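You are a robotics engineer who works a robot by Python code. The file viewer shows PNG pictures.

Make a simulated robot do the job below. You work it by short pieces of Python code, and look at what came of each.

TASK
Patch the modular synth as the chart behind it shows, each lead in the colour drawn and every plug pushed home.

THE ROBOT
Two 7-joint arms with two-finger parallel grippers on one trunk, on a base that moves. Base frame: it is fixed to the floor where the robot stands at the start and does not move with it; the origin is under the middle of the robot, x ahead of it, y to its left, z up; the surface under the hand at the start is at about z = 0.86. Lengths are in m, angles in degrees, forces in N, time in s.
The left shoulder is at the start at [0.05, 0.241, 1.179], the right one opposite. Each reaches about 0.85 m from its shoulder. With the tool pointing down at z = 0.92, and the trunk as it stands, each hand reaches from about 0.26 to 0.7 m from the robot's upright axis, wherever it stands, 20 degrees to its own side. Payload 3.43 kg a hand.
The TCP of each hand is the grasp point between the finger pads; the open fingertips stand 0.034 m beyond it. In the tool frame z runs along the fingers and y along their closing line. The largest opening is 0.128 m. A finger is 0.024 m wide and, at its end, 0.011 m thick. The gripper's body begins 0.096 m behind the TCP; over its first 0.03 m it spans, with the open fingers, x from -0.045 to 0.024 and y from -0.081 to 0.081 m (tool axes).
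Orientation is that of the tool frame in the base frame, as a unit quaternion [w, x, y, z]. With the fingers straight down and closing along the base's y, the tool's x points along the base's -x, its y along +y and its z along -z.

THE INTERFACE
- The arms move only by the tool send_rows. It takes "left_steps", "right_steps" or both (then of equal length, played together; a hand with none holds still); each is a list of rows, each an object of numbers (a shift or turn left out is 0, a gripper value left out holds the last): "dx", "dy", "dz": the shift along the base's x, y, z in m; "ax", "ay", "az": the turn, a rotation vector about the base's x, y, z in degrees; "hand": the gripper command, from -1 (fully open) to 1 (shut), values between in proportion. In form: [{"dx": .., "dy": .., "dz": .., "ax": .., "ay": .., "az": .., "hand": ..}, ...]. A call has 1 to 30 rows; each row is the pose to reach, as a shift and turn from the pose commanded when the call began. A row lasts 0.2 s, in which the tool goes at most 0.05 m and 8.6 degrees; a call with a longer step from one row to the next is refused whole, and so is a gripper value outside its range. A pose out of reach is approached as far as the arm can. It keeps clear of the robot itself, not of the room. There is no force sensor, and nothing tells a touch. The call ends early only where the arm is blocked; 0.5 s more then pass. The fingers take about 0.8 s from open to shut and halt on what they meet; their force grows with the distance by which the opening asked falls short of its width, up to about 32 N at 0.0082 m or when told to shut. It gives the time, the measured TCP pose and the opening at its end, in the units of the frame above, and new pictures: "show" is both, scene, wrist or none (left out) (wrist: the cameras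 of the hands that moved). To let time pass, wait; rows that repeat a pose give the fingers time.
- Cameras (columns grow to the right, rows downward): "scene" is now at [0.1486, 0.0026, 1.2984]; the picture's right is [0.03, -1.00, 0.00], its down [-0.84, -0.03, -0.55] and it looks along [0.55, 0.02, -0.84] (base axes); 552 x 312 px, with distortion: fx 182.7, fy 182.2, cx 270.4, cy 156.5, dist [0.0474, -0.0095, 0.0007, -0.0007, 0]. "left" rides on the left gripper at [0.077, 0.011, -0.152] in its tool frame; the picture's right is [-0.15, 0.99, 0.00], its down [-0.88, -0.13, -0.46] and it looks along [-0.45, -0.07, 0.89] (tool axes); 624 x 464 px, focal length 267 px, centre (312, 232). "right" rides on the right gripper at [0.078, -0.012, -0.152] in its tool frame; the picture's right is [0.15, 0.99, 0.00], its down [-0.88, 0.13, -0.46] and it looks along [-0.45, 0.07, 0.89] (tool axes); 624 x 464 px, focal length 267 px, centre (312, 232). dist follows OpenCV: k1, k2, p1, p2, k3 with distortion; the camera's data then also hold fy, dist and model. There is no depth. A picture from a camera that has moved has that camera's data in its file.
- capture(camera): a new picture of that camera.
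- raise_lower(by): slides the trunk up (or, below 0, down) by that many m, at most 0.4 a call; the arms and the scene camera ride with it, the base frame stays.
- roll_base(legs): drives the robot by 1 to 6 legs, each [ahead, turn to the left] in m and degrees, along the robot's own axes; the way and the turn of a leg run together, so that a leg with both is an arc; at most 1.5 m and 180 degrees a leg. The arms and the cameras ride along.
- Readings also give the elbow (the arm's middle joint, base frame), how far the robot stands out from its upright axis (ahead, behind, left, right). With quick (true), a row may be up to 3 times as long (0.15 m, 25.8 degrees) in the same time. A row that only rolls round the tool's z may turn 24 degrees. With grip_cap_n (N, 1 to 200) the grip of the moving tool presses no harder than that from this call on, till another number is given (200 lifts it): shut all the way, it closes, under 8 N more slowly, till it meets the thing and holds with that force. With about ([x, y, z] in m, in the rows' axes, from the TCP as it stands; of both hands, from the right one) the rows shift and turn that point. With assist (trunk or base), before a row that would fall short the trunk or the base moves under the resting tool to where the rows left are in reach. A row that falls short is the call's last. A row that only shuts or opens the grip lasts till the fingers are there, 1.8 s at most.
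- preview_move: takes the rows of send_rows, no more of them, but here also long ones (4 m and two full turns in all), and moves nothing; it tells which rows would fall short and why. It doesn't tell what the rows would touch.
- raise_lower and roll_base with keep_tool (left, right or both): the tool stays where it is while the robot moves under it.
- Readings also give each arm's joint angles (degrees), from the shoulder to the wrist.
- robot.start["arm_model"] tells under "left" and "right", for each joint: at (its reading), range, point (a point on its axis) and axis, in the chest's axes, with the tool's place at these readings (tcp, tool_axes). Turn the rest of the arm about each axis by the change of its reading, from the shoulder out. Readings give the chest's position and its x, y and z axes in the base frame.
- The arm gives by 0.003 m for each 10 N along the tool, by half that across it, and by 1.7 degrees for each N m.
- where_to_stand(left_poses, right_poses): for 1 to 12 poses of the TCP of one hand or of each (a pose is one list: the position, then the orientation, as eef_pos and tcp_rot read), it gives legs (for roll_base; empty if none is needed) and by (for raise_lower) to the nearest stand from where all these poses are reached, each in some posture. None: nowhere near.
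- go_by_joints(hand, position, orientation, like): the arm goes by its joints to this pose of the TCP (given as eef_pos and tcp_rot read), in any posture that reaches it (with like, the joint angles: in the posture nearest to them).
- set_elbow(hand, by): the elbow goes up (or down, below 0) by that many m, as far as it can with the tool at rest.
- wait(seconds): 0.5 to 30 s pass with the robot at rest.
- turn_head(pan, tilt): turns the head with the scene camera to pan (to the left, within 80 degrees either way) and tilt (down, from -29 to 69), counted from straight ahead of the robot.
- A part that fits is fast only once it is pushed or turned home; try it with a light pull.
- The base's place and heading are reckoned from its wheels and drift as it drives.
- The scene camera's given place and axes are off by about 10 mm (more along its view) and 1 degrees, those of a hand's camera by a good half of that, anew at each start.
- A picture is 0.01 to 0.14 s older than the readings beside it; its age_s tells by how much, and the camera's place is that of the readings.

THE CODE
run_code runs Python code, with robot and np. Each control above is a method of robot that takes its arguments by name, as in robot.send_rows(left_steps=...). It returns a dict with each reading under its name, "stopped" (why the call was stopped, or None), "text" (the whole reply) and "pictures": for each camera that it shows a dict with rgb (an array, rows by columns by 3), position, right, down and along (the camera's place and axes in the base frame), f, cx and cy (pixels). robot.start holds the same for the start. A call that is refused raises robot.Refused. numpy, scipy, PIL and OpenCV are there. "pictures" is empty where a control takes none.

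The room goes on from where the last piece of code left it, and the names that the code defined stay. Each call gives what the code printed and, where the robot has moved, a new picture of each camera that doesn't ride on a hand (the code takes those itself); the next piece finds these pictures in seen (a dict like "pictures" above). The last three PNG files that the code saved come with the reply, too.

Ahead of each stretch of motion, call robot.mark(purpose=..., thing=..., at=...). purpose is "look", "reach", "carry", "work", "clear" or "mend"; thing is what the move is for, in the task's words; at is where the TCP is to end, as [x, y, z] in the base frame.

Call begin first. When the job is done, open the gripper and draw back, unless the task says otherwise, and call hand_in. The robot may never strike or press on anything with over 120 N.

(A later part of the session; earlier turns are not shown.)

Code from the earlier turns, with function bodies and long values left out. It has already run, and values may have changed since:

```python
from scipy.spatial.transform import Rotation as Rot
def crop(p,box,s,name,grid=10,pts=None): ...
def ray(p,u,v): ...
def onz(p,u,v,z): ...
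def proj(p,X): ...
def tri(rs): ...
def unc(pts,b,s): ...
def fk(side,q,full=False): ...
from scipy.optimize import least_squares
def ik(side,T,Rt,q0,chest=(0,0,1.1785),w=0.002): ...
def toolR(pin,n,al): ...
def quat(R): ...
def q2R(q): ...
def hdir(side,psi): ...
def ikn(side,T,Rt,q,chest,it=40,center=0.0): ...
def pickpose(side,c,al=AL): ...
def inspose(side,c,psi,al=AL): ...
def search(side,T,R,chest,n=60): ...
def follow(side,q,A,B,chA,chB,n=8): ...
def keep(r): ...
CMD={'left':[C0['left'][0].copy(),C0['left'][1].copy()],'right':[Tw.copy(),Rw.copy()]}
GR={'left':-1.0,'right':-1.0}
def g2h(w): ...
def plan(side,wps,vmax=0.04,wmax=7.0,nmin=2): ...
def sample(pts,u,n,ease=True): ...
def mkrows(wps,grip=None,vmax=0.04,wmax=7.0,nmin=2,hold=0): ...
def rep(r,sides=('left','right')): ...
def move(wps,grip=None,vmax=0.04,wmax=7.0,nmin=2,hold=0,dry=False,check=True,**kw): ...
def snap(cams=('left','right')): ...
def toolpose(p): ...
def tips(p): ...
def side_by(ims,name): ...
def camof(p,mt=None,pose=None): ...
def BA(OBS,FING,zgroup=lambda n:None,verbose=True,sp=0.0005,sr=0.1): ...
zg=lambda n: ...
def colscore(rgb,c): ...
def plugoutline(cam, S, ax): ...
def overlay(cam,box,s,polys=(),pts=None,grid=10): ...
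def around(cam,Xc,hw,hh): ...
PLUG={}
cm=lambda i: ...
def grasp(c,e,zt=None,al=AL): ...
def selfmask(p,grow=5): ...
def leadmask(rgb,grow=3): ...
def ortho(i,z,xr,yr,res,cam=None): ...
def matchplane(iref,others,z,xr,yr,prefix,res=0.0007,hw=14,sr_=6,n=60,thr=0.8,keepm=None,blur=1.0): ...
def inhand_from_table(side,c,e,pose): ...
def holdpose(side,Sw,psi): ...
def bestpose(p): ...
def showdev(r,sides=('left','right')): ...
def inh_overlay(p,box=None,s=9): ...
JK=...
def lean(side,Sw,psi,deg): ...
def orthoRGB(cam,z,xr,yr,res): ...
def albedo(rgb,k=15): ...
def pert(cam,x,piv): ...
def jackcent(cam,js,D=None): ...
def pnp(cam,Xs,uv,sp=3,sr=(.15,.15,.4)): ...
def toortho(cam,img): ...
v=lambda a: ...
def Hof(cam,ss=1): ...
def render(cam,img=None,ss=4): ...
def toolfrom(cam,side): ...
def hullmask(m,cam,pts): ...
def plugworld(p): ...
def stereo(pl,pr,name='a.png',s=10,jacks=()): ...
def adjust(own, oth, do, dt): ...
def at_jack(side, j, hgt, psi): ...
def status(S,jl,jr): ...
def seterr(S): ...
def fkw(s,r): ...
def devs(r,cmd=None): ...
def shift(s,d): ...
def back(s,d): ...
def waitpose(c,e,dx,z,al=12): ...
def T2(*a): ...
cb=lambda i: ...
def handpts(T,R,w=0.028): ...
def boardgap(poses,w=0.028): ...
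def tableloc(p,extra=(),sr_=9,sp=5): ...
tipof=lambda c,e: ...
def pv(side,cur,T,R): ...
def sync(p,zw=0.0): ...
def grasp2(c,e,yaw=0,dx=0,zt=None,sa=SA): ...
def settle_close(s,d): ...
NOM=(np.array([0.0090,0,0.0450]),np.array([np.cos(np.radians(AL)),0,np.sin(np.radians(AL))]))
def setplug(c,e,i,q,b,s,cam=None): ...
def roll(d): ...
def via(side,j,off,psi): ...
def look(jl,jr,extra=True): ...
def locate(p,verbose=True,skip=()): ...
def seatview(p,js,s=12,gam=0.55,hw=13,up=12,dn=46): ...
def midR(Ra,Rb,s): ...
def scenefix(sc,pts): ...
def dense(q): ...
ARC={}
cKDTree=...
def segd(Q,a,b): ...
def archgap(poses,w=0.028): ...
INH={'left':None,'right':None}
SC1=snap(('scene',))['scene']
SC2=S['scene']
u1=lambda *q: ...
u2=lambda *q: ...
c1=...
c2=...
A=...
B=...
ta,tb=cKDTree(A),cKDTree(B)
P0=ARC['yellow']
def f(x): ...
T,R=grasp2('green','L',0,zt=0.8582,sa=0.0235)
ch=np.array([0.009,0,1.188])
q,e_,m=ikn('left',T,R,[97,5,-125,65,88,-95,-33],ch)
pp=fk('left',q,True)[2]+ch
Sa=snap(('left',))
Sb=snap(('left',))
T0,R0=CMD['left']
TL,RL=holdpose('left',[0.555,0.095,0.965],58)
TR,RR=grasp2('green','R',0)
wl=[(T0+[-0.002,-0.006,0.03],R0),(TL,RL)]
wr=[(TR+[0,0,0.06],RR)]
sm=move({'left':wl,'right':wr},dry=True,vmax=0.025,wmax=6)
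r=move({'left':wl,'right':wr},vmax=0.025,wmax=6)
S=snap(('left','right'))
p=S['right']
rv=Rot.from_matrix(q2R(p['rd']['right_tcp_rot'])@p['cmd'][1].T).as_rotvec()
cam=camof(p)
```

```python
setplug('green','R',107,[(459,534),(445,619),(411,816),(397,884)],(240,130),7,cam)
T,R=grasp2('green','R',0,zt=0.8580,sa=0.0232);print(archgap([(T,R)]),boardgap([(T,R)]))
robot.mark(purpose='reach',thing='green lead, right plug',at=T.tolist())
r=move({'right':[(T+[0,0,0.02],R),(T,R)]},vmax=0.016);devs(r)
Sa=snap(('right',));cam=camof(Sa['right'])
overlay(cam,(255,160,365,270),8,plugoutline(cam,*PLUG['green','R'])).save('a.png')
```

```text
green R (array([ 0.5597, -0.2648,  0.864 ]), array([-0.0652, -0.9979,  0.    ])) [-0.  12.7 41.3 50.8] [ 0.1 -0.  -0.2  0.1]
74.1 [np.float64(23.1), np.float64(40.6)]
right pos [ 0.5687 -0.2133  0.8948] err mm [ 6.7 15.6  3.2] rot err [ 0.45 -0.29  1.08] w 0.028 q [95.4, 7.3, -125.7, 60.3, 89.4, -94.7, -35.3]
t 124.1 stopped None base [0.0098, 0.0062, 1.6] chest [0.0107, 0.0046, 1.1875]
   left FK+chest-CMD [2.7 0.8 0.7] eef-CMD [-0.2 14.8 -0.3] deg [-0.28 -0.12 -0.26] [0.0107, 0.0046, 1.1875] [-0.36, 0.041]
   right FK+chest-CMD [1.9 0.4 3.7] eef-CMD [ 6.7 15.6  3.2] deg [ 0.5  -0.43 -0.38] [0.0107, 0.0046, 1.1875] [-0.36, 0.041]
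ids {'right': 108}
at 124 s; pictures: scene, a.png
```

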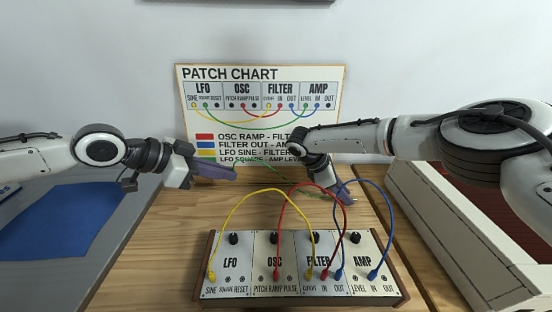

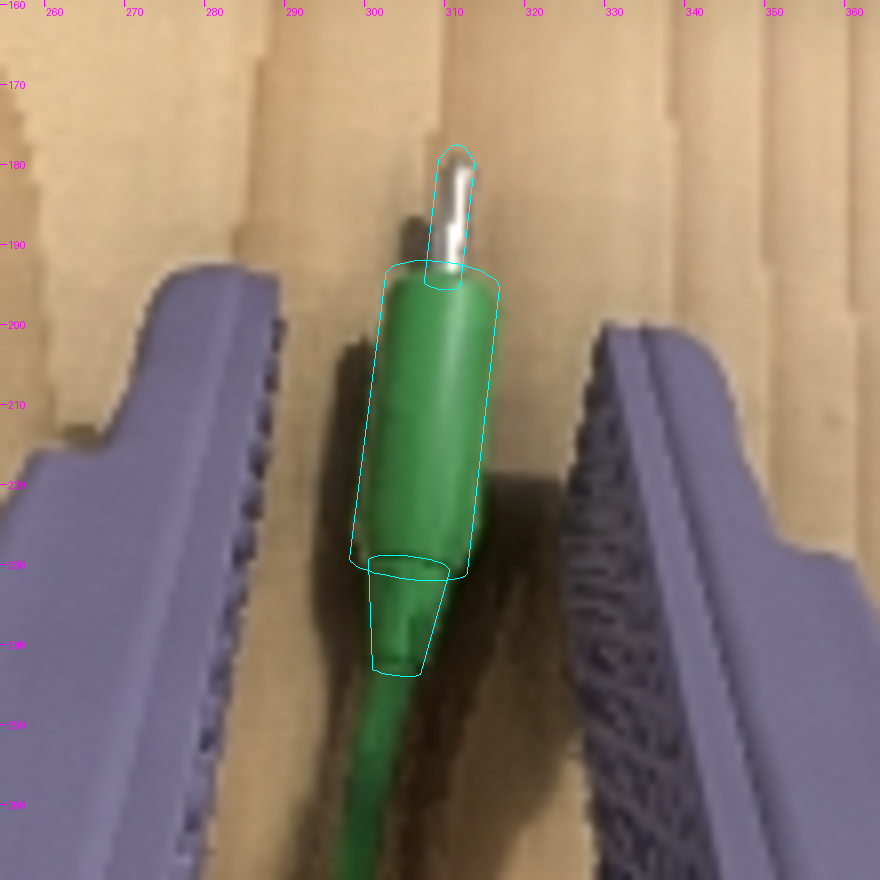

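```python
r=keep(robot.send_rows(right_steps=[{'hand':1.0}]));GR['right']=1.0;rep(r,['right'])
assert 0.0085<r['right_grip_width']<0.0115
INH['right']=(NOM[0]+0.0002*NOM[1],NOM[1].copy());INH['left']=(NOM[0]+0.0018*NOM[1],NOM[1].copy())
Sb=snap(('right','left'));side_by([inh_overlay(Sb['left']),inh_overlay(Sb['right'])],'c.png')
T0,R0=CMD['right'];FR=holdpose('right',[0.495,-0.155,1.145],40);FL=holdpose('left',[0.495,0.07,1.145],40)
wr=[(T0+[0,0.006,0.03],R0),(np.array([0.545,-0.20,1.07]),midR(R0,FR[1],.42)),FR];wl=[(np.array([0.525,0.11,1.11]),midR(CMD['left'][1],FL[1],.3)),FL]
sm=move({'left':wl,'right':wr},dry=True,vmax=0.028,wmax=6.5)
g=[archgap(sm['left'],.011),archgap(sm['right'],.011)]+[archgap([(F[0]-[d,0,0],F[1]) for d in np.linspace(0,.21,15)],.011) for F in(FL,FR)]
print('board',boardgap(sm['left'],0.011),boardgap(sm['right'],0.011),'arch',g,[np.linalg.norm(a[0]+a[1]@INH['left'][0]-b[0]-b[1]@INH['right'][0]).round(2) for a,b in zip(sm['left'],sm['right'])][::3])
assert min(g)>25
robot.mark(purpose='carry',thing='green lead',at=(FR[0]-[0.21,0,0]).tolist())
r=move({'left':wl,'right':wr},vmax=0.028,wmax=6.5);print(r['left_elbow'],r['right_elbow'])
r=roll(-0.21)
S=snap(('left','right'))
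side_by([crop(S['left'],(0,0,624,400),1,None,0),crop(S['right'],(0,0,624,400),1,None,0)],'b.png')
for s in('left','right'):locate(S[s])
stereo(S['left'],S['right'])
```

```text
right pos [ 0.5687 -0.2132  0.8947] err mm [ 6.7 15.7  3.1] rot err [ 0.45 -0.29  1.08] w 0.0104 q [95.4, 7.4, -125.7, 60.4, 89.3, -94.7, -35.3]
t 124.9 stopped None base [0.0098, 0.0062, 1.6] chest [0.0107, 0.0047, 1.1875]
ids {'right': 109, 'left': 110}
18 rows; every row is in reach
board [np.float64(127.2), np.float64(93.0)] [np.float64(27.0), np.float64(52.7)] arch [np.float64(108.8), np.float64(53.6), np.float64(72.0), np.float64(70.4)] [np.float64(0.37), np.float64(0.34), np.float64(0.31), np.float64(0.29), np.float64(0.26), np.float64(0.23)]
left pos [0.4746 0.1031 1.1819] err mm [ 1.6 14.7 -0.7] rot err [-0.53  0.11  1.07] w 0.0102 q [119.9, 54.1, -93.1, 125.2, 87.2, -55.0, 39.8]
right pos [ 0.4806 -0.1612  1.1836] err mm [ 7.6 12.2  2.6] rot err [0.34 0.   0.83] w 0.0104 q [121.5, 70.6, -94.3, 125.2, 97.4, -56.7, 21.1]
t 129.0 stopped None base [0.0098, 0.0062, 1.6] chest [0.0102, 0.0053, 1.1892]
[0.2187, 0.4911, 1.2865] [0.1773, -0.516, 1.253]
left pos [0.2571 0.1    1.1823] err mm [ 2.1 18.4 -0.3] rot err [-0.49  0.03  1.5 ] w 0.0102 q [119.9, 54.2, -93.1, 125.2, 87.2, -55.0, 39.7]
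right pos [ 0.2646 -0.1658  1.1829] err mm [ 9.6 14.4  1.9] rot err [ 0.28 -0.24  1.18] w 0.0104 q [121.5, 70.8, -94.3, 125.6, 97.0, -56.5, 21.2]
t 131.0 stopped None base [-0.2063, 0.0026, 2.0] chest [-0.2078, -0.0015, 1.1888]
[-0.218  -0.0068  0.    ] [[0.9995, 0.0328, 0.0004], [-0.0328, 0.9995, 0.0], [-0.0004, 0.0, 1.0]]
ids {'left': 111, 'right': 112}
loc 111 left tool-cmd mm [ 2.32  7.08 -1.79] deg [-0.47  0.09 -0.03] ncc 0.978 n 5731
loc 112 right tool-cmd mm [ 1.19  4.26 -0.13] deg [ 0.31 -0.24 -0.12] ncc 0.985 n 4923
boxes [(281, 167, 321, 239), (406, 217, 446, 289), (288, 166, 328, 238), (168, 220, 208, 292)]
at 131 s; pictures: scene, c.png, b.png, a.png
```

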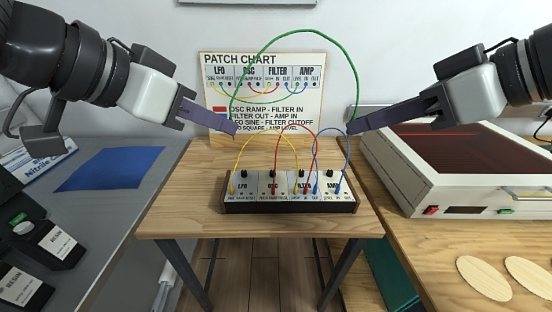

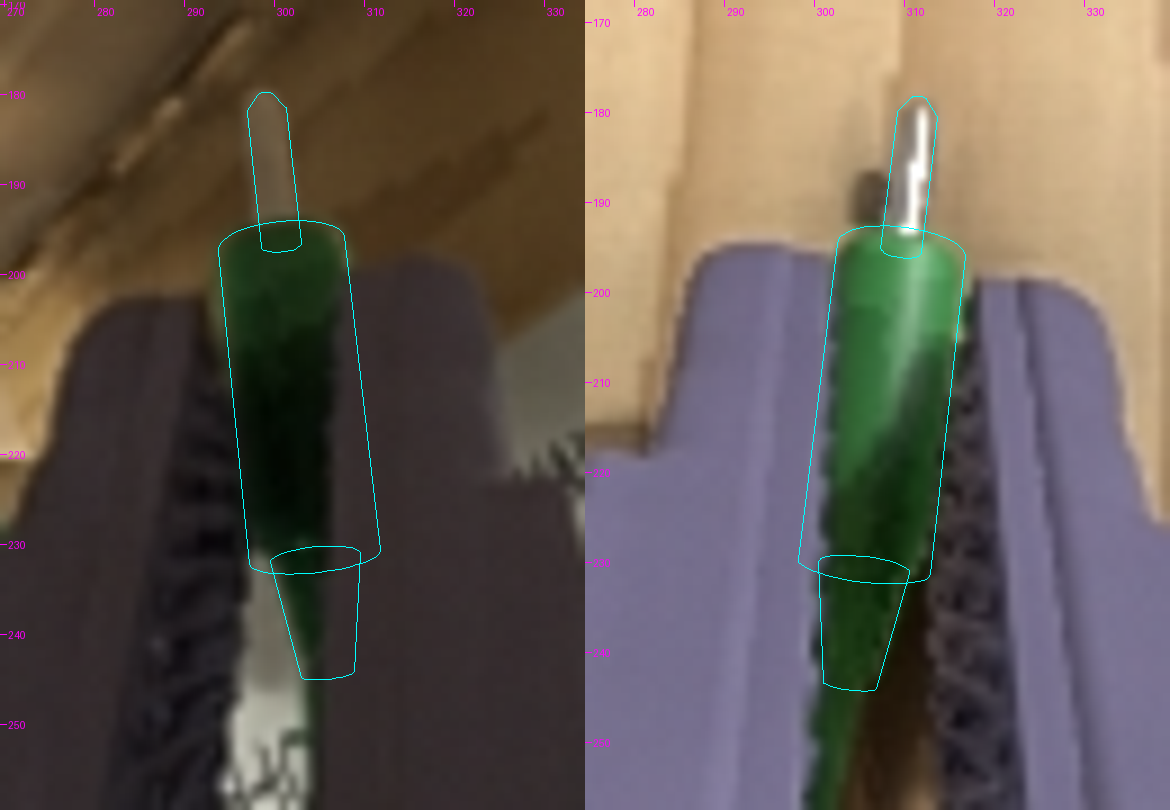

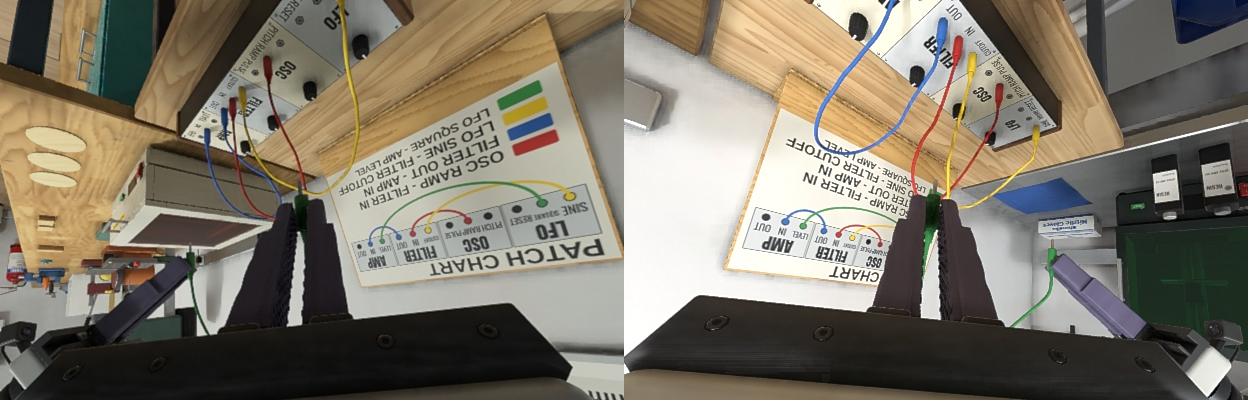

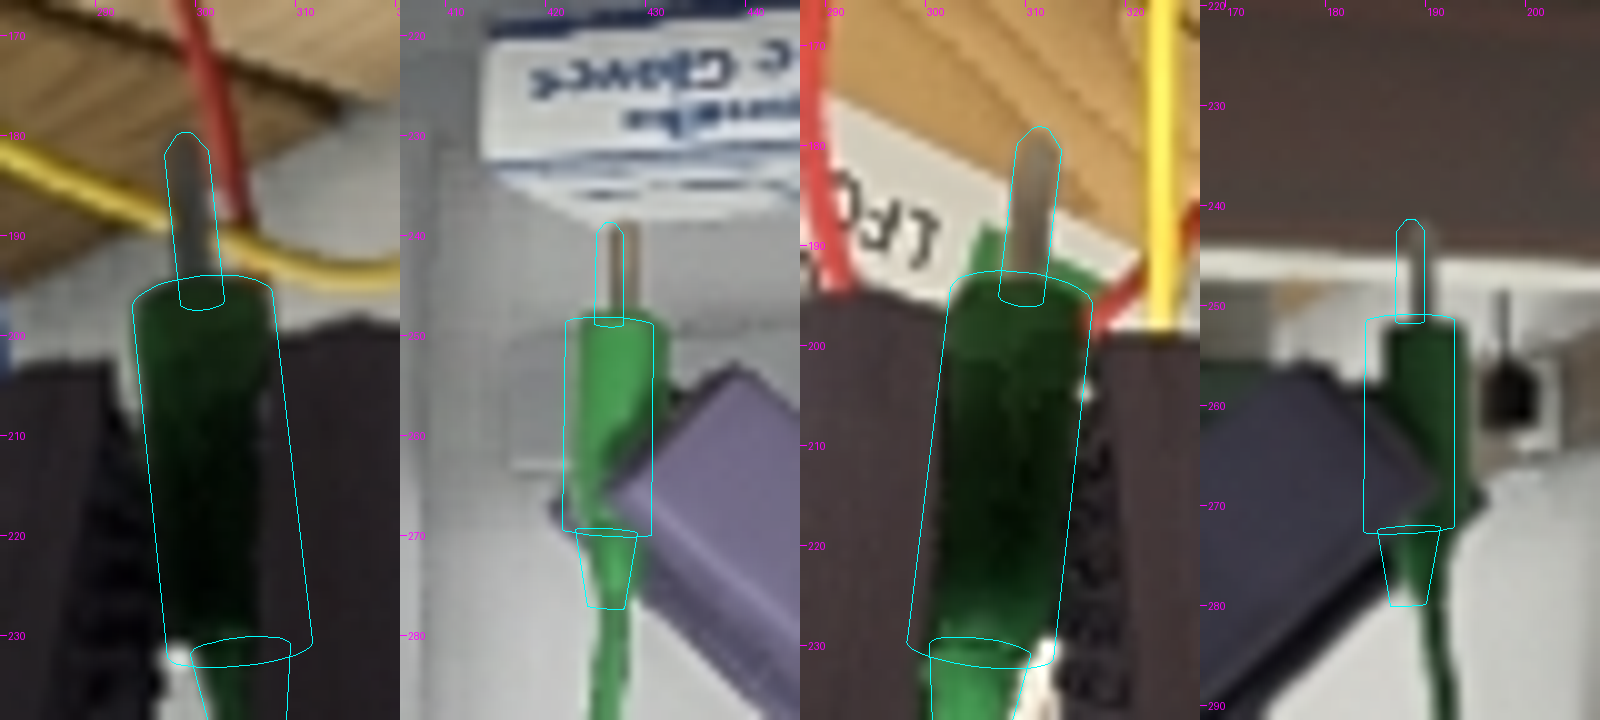

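```python
YAW=1.4
sync(S['left']);sync(S['right'])
a=np.radians(39.4);INH['left']=(np.array([0.0105,0,0.0458]),np.array([np.cos(a),0,np.sin(a)]))
ERR={'left':(np.array([0,0,-0.001]),Rot.from_rotvec(np.radians([-0.2,-0.2,0])).as_matrix()),'right':(np.array([0,0,0.0]),Rot.from_rotvec(np.radians([0.2,-0.3,0])).as_matrix())}
wl=[via('left',2,[-0.028,-0.001,0.075],14),at_jack('left',2,0.021,12)];wr=[via('right',10,[-0.028,0.001,0.075],14),at_jack('right',10,0.021,12)]
sm=move({'left':wl,'right':wr},dry=True,vmax=0.025,wmax=5);print('arch',[archgap([q],.011) for q in sm['left']],[archgap([q],.011) for q in sm['right']])
robot.mark(purpose='carry',thing='green lead to LFO SQUARE and AMP LEVEL',at=wr[-1][0].tolist())
r=move({'left':wl,'right':wr},vmax=0.025,wmax=5,hold=1);print(r['left_elbow'],r['right_elbow'])
S=look(2,10)
```

```text
10 rows; every row is in reach
arch [np.float64(105.1), np.float64(86.1), np.float64(69.2), np.float64(53.6), np.float64(39.2), np.float64(29.1), np.float64(22.7), np.float64(10.5), np.float64(1.9), np.float64(1.2)] [np.float64(115.7), np.float64(100.2), np.float64(86.4), np.float64(74.0), np.float64(62.6), np.float64(53.1), np.float64(38.7), np.float64(21.4), np.float64(6.5), np.float64(3.9)]
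left pos [0.2961 0.0981 0.9748] err mm [ 1.9 12.5 -0.7] rot err [-0.34 -0.25  1.28] w 0.0102 q [95.5, 37.0, -109.4, 127.0, 30.5, -70.6, 94.6]
right pos [ 0.304  -0.1617  0.9759] err mm [ 8.3 12.7  2.6] rot err [ 0.22 -0.33  1.56] w 0.0104 q [95.5, 56.7, -109.9, 131.5, 30.4, -61.4, 83.5]
t 134.4 stopped None base [-0.2068, 0.0025, 2.0] chest [-0.2075, -0.0011, 1.1879]
[0.088, 0.4222, 1.2067] [0.0442, -0.4829, 1.1989]
ids {'left': 113, 'right': 114}
loc 113 left tool-cmd mm [ 0.35  2.   -2.32] deg [-0.25 -0.5  -0.16] ncc 0.932 n 6157
loc 114 right tool-cmd mm [0.94 0.98 0.99] deg [ 0.15 -0.48  0.12] ncc 0.962 n 8137
left J 2 shoulder mm [ 0.53  1.88 19.83] tip [0.6  1.87 5.83] tilt deg [ 0.3  -0.05]
right J 10 shoulder mm [ 1.05  1.   22.07] tip [1.09 0.99 8.07] tilt deg [ 0.18 -0.05]
boxes [(281, 168, 321, 240), (521, 213, 561, 285), (288, 166, 328, 238), (57, 218, 97, 290)]
at 134 s; pictures: scene, a.png, b.png
```

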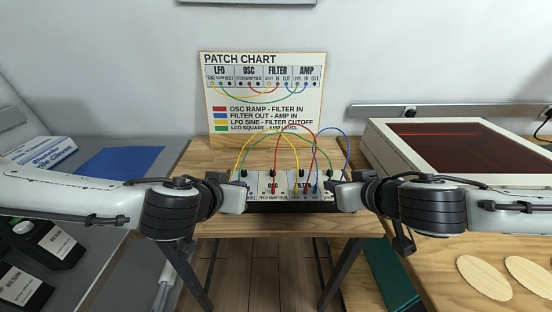

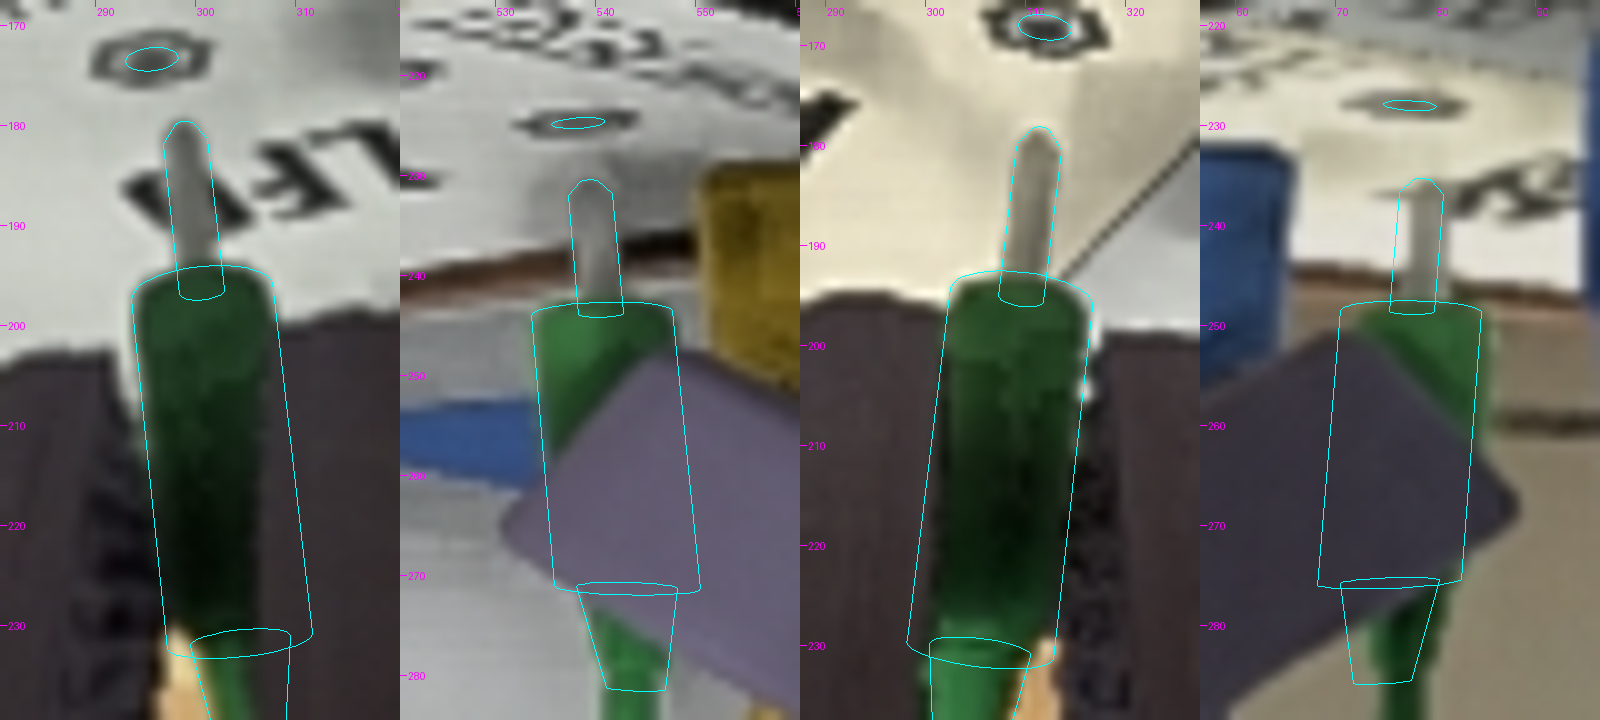

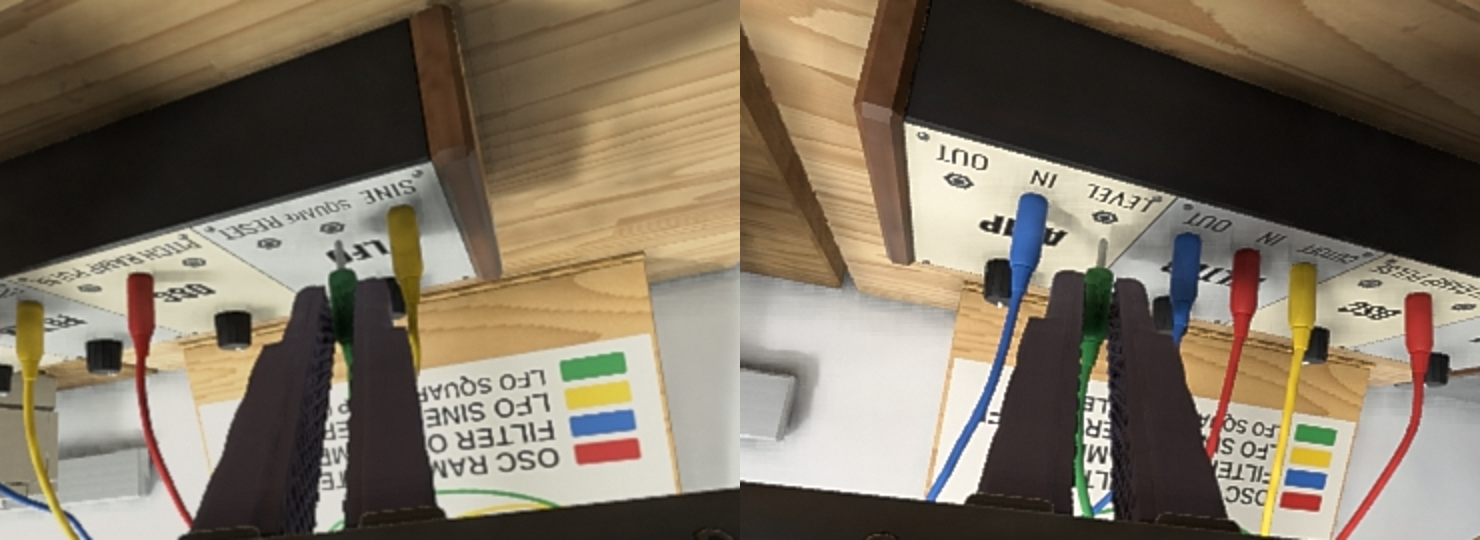

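```python
adjust(S['left'],S['right'],(0.0,None,0),(.35,-.4,.0));adjust(S['right'],S['left'],(0,None,0.1),(1.65,2.0,.1))
status(S,2,10);seterr(S)
robot.mark(purpose='work',thing='green plugs into LFO SQUARE and AMP LEVEL',at=at_jack('right',10,0,12)[0].tolist())
r=move({'left':[at_jack('left',2,0.0168,12)],'right':[at_jack('right',10,0.0168,12)]},vmax=0.003)
S=look(2,10,False)
```

```text
left adj [ 0.05  0.02 -0.15  0.73  0.01] (array([0.0106, 0.    , 0.0457]), array([0.7808, 0.0002, 0.6248])) alpha 38.7
right adj [-0.59  0.06  1.33  0.3   0.01] (array([0.0086, 0.0001, 0.0465]), array([0.7694, 0.0002, 0.6388])) alpha 39.7
left J 2 shoulder mm [ 0.39  1.94 19.89] tip [0.29 1.97 5.89] tilt deg [-0.41  0.11]
right J 10 shoulder mm [ 2.4   1.36 21.67] tip [2.38 1.33 7.67] tilt deg [-0.11 -0.11]
left pos [0.2965 0.0948 0.9716] err mm [ 3.  11.2 -0.6] rot err [-0.34  0.07  1.58] w 0.0102 q [95.4, 35.9, -109.7, 126.5, 30.4, -71.2, 95.6]
right pos [ 0.3011 -0.1652  0.9702] err mm [ 7.9 10.5  1.8] rot err [ 0.11 -0.22  1.67] w 0.0104 q [94.5, 57.2, -110.2, 132.0, 28.9, -61.3, 83.9]
t 135.2 stopped None base [-0.2068, 0.0025, 2.0] chest [-0.2075, -0.001, 1.1878]
ids {'left': 115, 'right': 116}
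loc 115 left tool-cmd mm [ 1.78  0.99 -1.1 ] deg [-0.2  -0.03  0.18] ncc 0.924 n 6340
loc 116 right tool-cmd mm [0.18 0.33 0.05] deg [ 0.05 -0.37  0.26] ncc 0.942 n 6916
left J 2 shoulder mm [ 1.17 -0.8  17.78] tip [ 1.05 -0.79  3.78] tilt deg [-0.47  0.05]
right J 10 shoulder mm [-0.85 -0.64 15.8 ] tip [-0.88 -0.66  1.8 ] tilt deg [-0.11 -0.1 ]
boxes [(281, 168, 321, 240), (516, 217, 556, 289), (288, 166, 328, 238), (52, 213, 92, 285)]
at 135 s; pictures: scene, a.png
```

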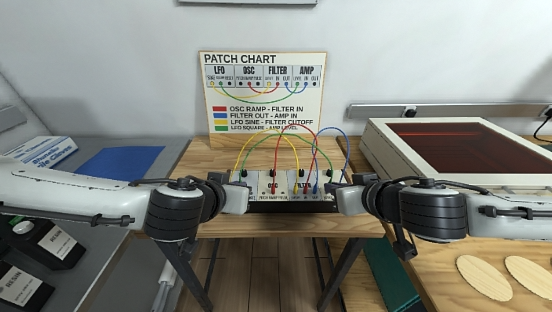

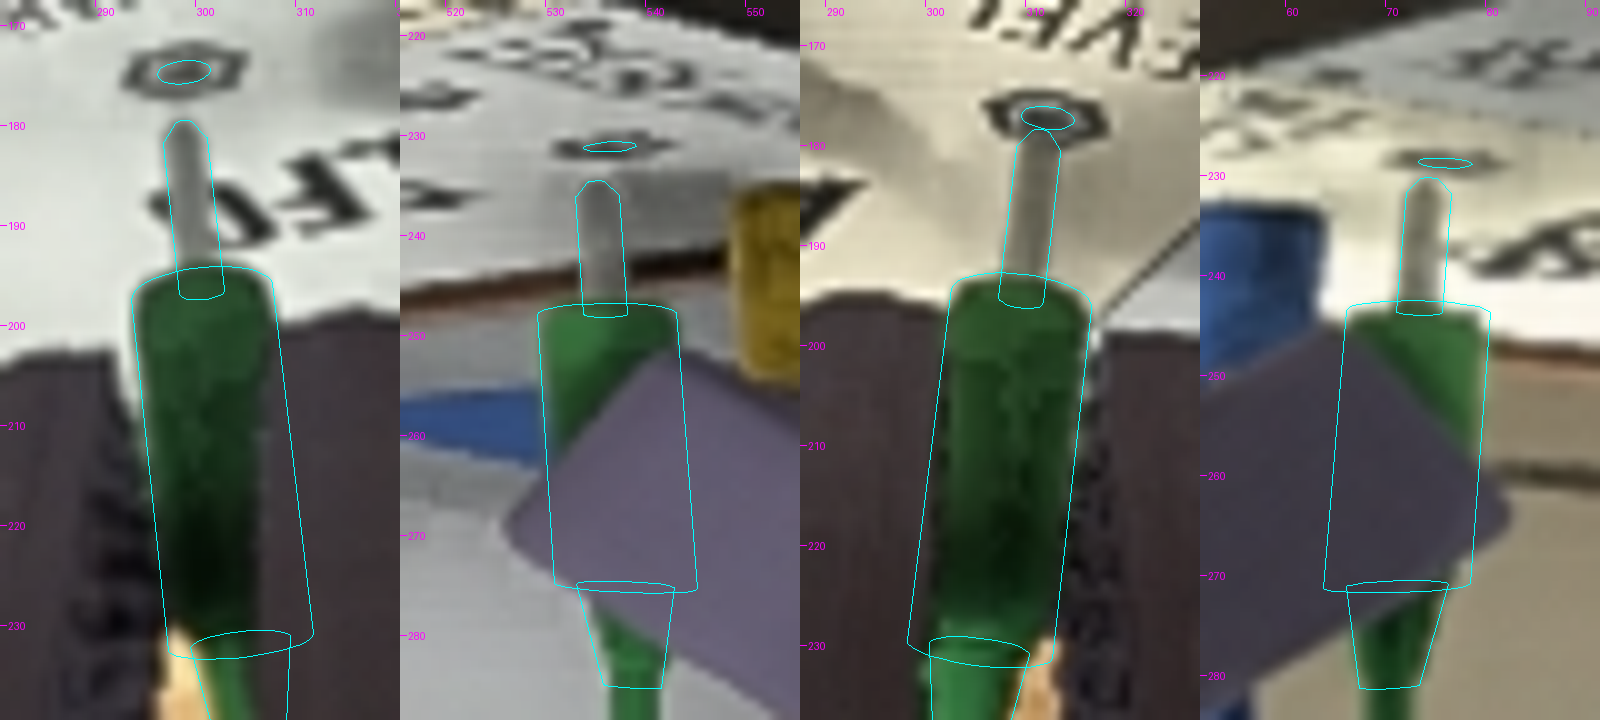

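```python
adjust(S['right'],S['left'],(0,None,0.0),(-.5,-.5,.1))
old=dict(ERR);seterr(S)
for s in ERR: ERR[s]=(0.72*ERR[s][0]+0.28*old[s][0],midR(ERR[s][1],old[s][1],0.28))
r=move({'left':[at_jack('left',2,0.0155,12),at_jack('left',2,0.0093,12)],'right':[at_jack('right',10,0.0158,12),at_jack('right',10,0.0093,12)]},vmax=0.0024)
S=look(2,10,False)
```

```text
right adj [ 0.14 -0.02 -0.4   0.02 -0.  ] (array([0.0087, 0.    , 0.0461]), array([0.7696, 0.0002, 0.6386])) alpha 39.7
left pos [0.2939 0.0955 0.9662] err mm [ 1.4 11.2  2.4] rot err [-0.11 -0.64  1.45] w 0.0102 q [94.1, 35.9, -110.3, 126.8, 27.4, -71.7, 96.4]
right pos [ 0.3033 -0.163   0.9639] err mm [ 9.2 12.2  2.5] rot err [-0.31 -0.52  0.97] w 0.0104 q [93.3, 56.2, -110.2, 131.4, 27.4, -62.2, 85.2]
t 136.6 stopped None base [-0.2068, 0.0025, 2.0] chest [-0.2077, -0.0014, 1.1887]
ids {'left': 117, 'right': 118}
loc 117 left tool-cmd mm [1.1  0.29 1.68] deg [-0.05 -0.77  0.08] ncc 0.857 n 5231
loc 118 right tool-cmd mm [0.3  1.19 1.61] deg [-0.2  -0.53 -0.29] ncc 0.945 n 6510
left J 2 shoulder mm [ 0.11 -0.88 12.7 ] tip [ 0.25 -0.84 -1.3 ] tilt deg [0.61 0.17]
right J 10 shoulder mm [ 0.04  0.24 10.63] tip [ 0.07  0.18 -3.37] tilt deg [ 0.12 -0.27]
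boxes [(281, 168, 321, 240), (521, 217, 561, 289), (288, 166, 328, 238), (57, 214, 97, 286)]
at 137 s; pictures: scene, a.png
```

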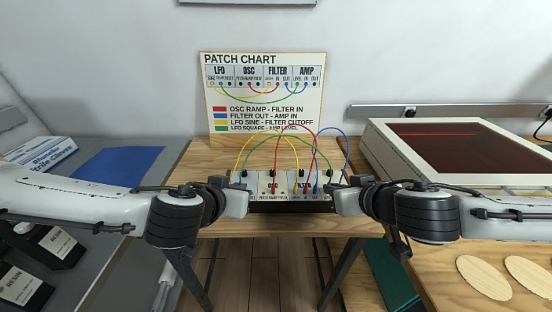

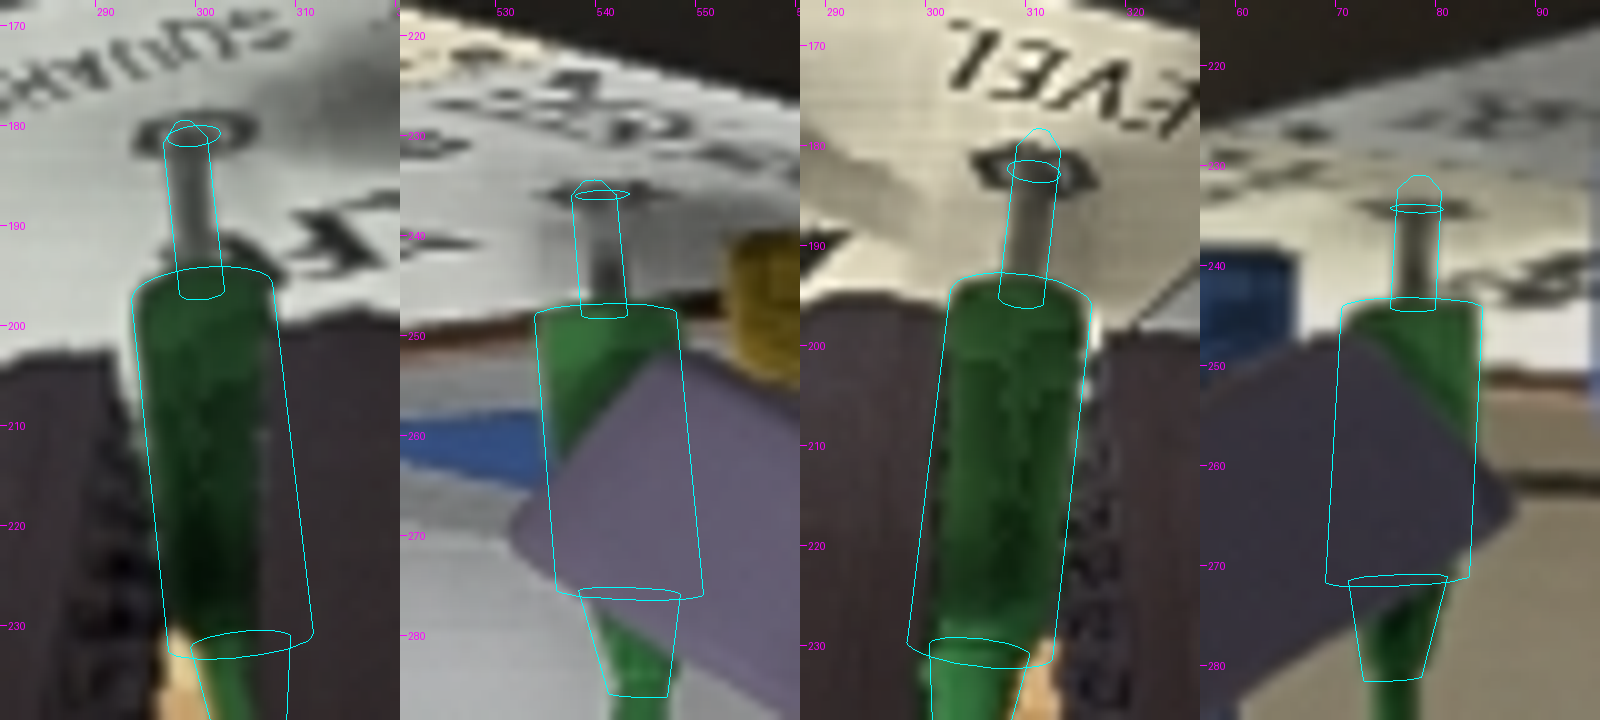

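```python
r=move({'left':[shift('left',[0,0.0010,0]),shift('left',[0,0.0010,-0.0025])]},vmax=0.002)
S=look(2,10,False)
```

```text
left pos [0.2945 0.0964 0.9637] err mm [ 2.  11.1  2.4] rot err [-0.22 -0.68  1.4 ] w 0.0102 q [93.7, 36.2, -110.5, 126.8, 26.7, -71.4, 96.5]
t 137.2 stopped None base [-0.2068, 0.0025, 2.0] chest [-0.2073, -0.0015, 1.1887]
ids {'left': 119, 'right': 120}
loc 119 left tool-cmd mm [1.08 0.11 0.95] deg [-0.14 -0.79 -0.01] ncc 0.84 n 4628
loc 120 right tool-cmd mm [0.43 1.22 1.33] deg [-0.2  -0.42 -0.27] ncc 0.944 n 6406
left J 2 shoulder mm [ 0.09 -0.16  9.49] tip [ 0.24 -0.14 -4.51] tilt deg [0.62 0.08]
right J 10 shoulder mm [ 0.1   0.28 10.3 ] tip [ 0.1   0.21 -3.7 ] tilt deg [ 0.02 -0.28]
boxes [(281, 168, 321, 240), (521, 215, 561, 287), (288, 166, 328, 238), (57, 216, 97, 288)]
at 137 s; pictures: scene, a.png
```

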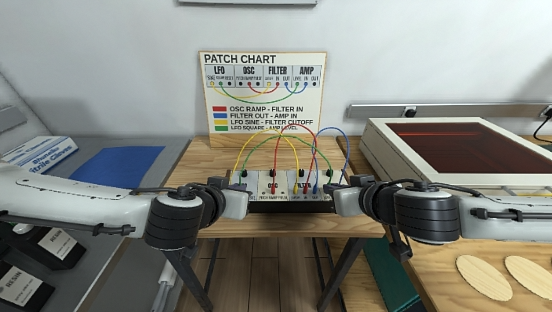

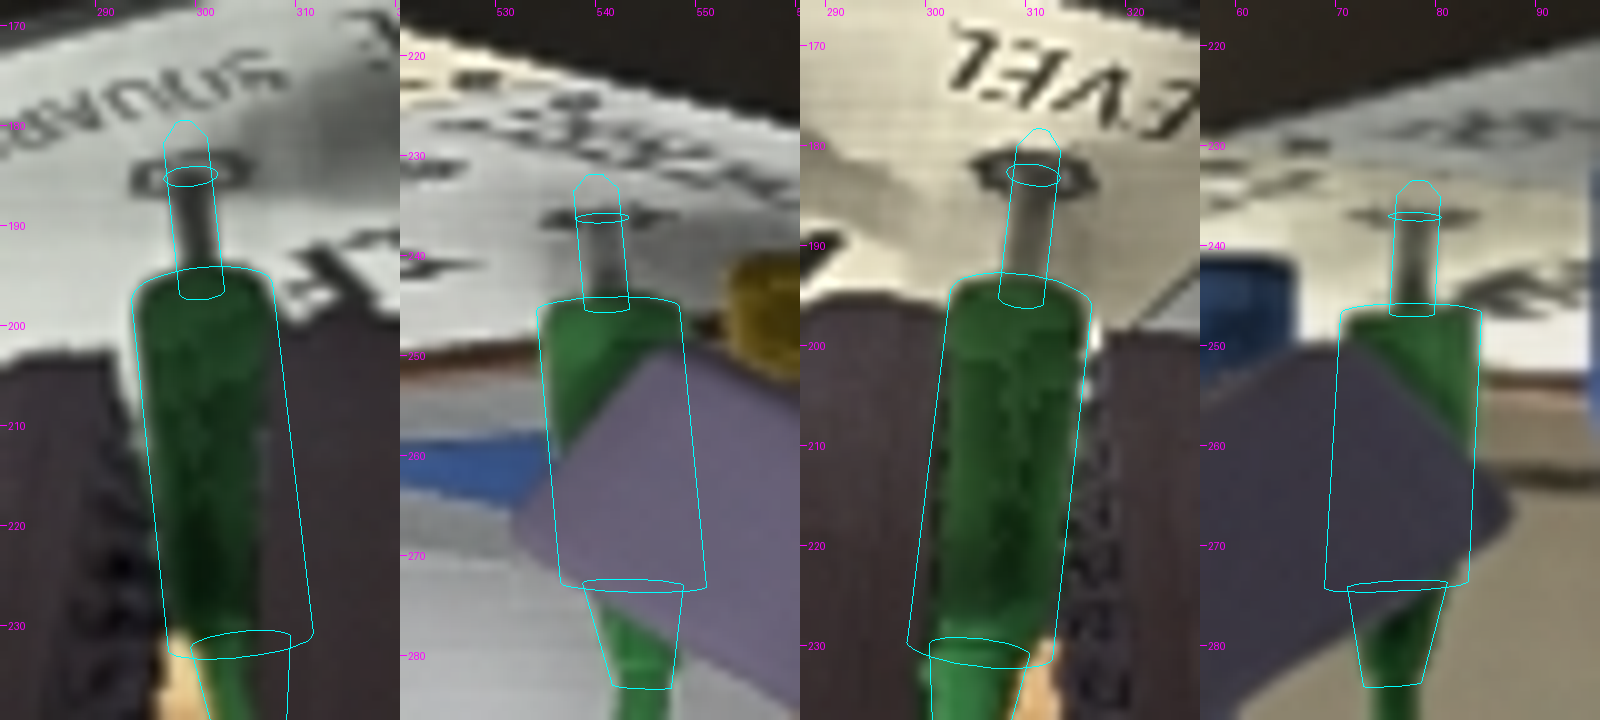

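```python
robot.mark(purpose='work',thing='green lead plugs (SQUARE and LEVEL): press home',at=list(map(float,CMD['left'][0]+[0,0,-0.007])))
r=move({'left':[shift('left',[0,0,-0.014])],'right':[shift('right',[0,0,-0.0163])]},vmax=0.004)
S=look(2,10,False)
side_by(seatview(S['left'],(1,2,5))+seatview(S['right'],(9,10,11)),'b.png')
```

```text
left pos [0.294  0.0976 0.955 ] err mm [ 1.5 12.3  7.7] rot err [-0.36 -1.49  1.51] w 0.0101 q [92.0, 35.7, -111.8, 126.3, 23.3, -71.3, 98.1]
right pos [ 0.3028 -0.1619  0.9524] err mm [ 8.7 13.3  7.3] rot err [ 0.03 -1.26  1.22] w 0.0104 q [90.6, 56.1, -110.6, 130.7, 23.2, -61.5, 86.7]
t 138.6 stopped None base [-0.2068, 0.0025, 2.0] chest [-0.209, -0.0022, 1.1892]
ids {'left': 121, 'right': 122}
loc 121 left tool-cmd mm [0.07 0.29 5.59] deg [-0.26 -1.51  0.17] ncc 0.875 n 3347
loc 122 right tool-cmd mm [0.54 1.45 6.71] deg [ 0.01 -1.29 -0.13] ncc 0.95 n 4997
left J 2 shoulder mm [-0.44  0.03  0.52] tip [ -0.11   0.02 -13.48] tilt deg [ 1.35 -0.04]
right J 10 shoulder mm [ 0.74  0.72 -0.15] tip [  0.95   0.71 -14.15] tilt deg [ 0.89 -0.06]
boxes [(281, 168, 321, 240), (522, 215, 562, 287), (288, 166, 328, 238), (58, 214, 98, 286)]
at 139 s; pictures: scene, a.png, b.png
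```

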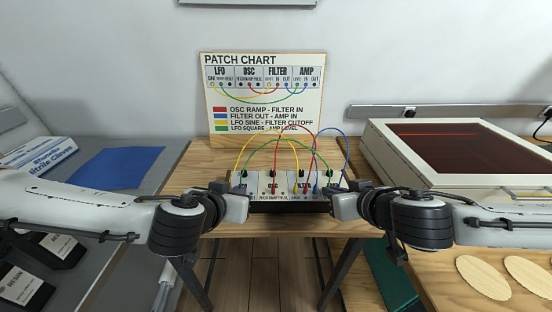

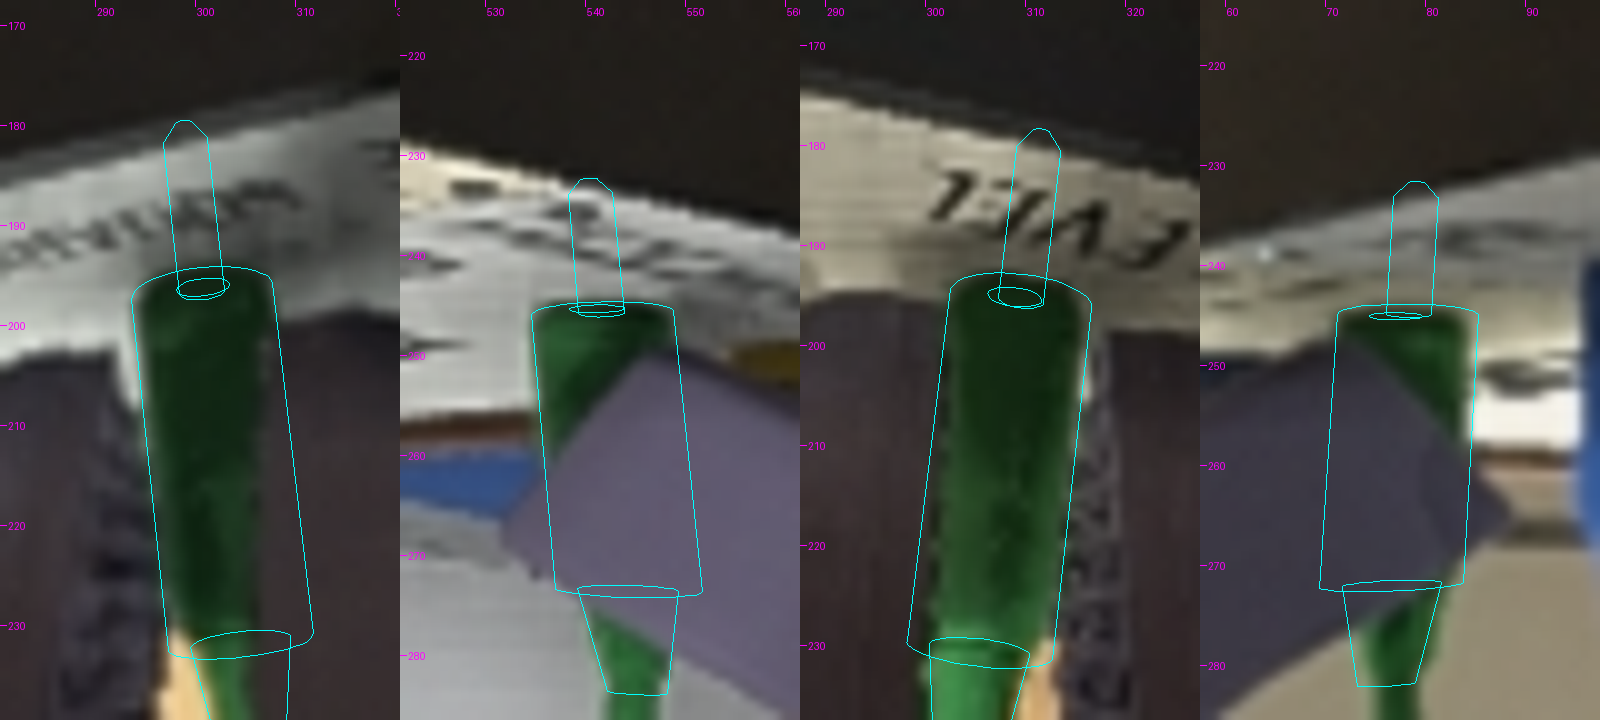

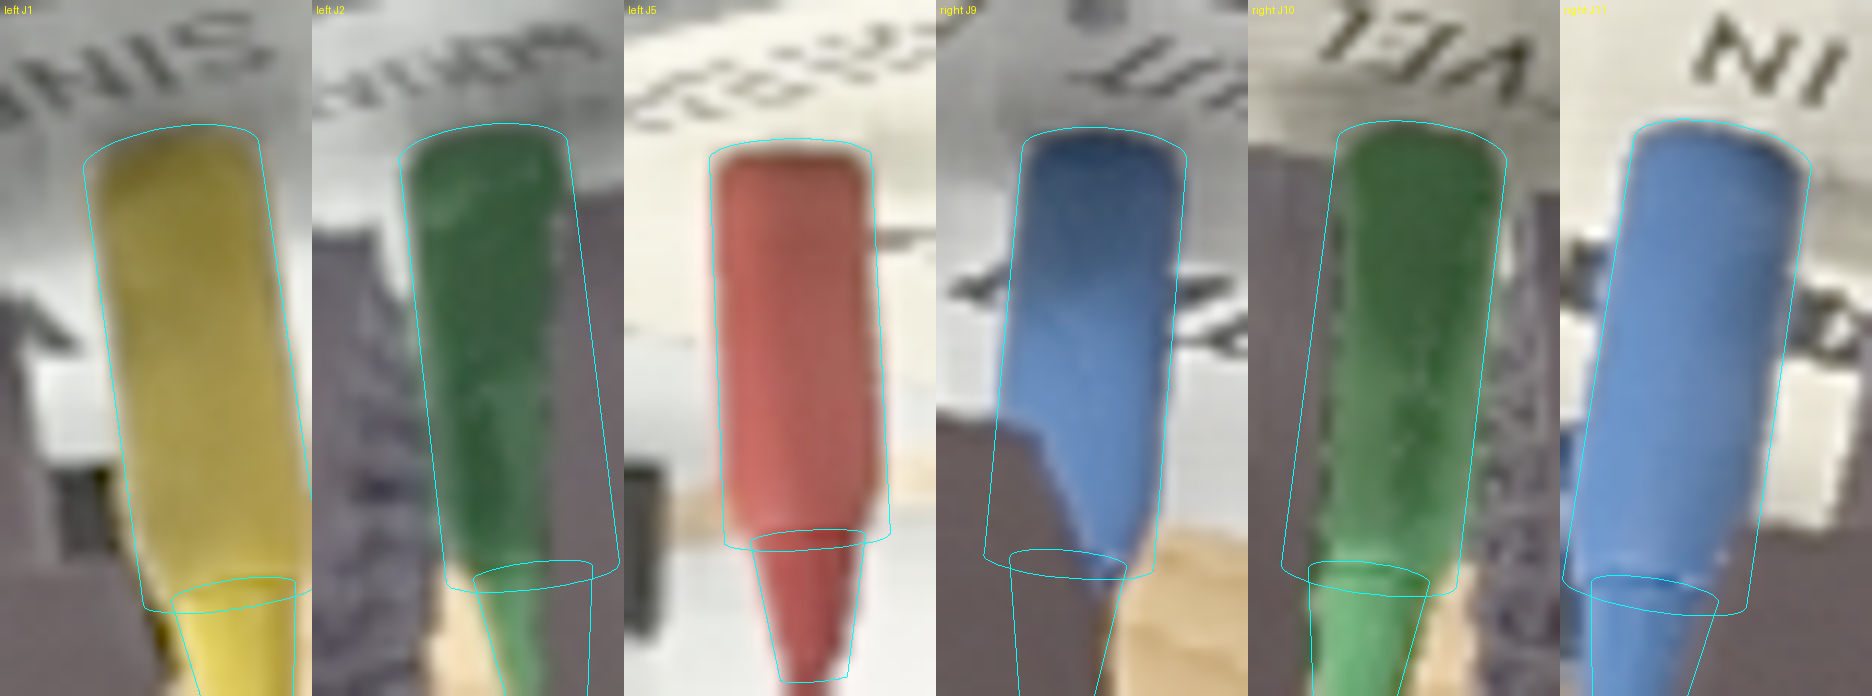

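```python
robot.mark(purpose='work',thing='green lead plugs: light check pull',at=list(map(float,CMD['left'][0]+[0,0,0.009])))
r=move({'left':[shift('left',[0,0,0.0088])],'right':[shift('right',[0,0,0.0084])]},vmax=0.004)
S=look(2,10,False)
side_by(seatview(S['left'],(1,2,5))+seatview(S['right'],(9,10,11)),'b.png')
```

```text
left pos [0.2945 0.0976 0.9555] err mm [ 2.  12.3 -0.6] rot err [-0.36 -0.51  1.45] w 0.0101 q [92.6, 35.9, -111.3, 126.4, 25.2, -71.2, 97.3]
right pos [ 0.3028 -0.1636  0.9539] err mm [ 8.7 11.6  0.4] rot err [-0.04  0.02  1.36] w 0.0104 q [91.5, 56.3, -110.2, 130.9, 25.9, -61.3, 85.4]
t 139.5 stopped None base [-0.2068, 0.0025, 2.0] chest [-0.206, -0.002, 1.1889]
ids {'left': 123, 'right': 124}
loc 123 left tool-cmd mm [ 0.8   0.29 -2.83] deg [-0.22 -0.64  0.12] ncc 0.842 n 3441
loc 124 right tool-cmd mm [ 0.68  1.13 -1.11] deg [ 0.01 -0.08  0.02] ncc 0.956 n 5040
left J 2 shoulder mm [-0.27  0.03  0.45] tip [ -0.15   0.02 -13.55] tilt deg [ 0.48 -0.  ]
right J 10 shoulder mm [ 0.11  0.47 -0.2 ] tip [  0.03   0.46 -14.2 ] tilt deg [-0.32 -0.06]
boxes [(281, 168, 321, 240), (520, 215, 560, 287), (288, 166, 328, 238), (57, 214, 97, 286)]
at 140 s; pictures: scene, a.png, b.png
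```

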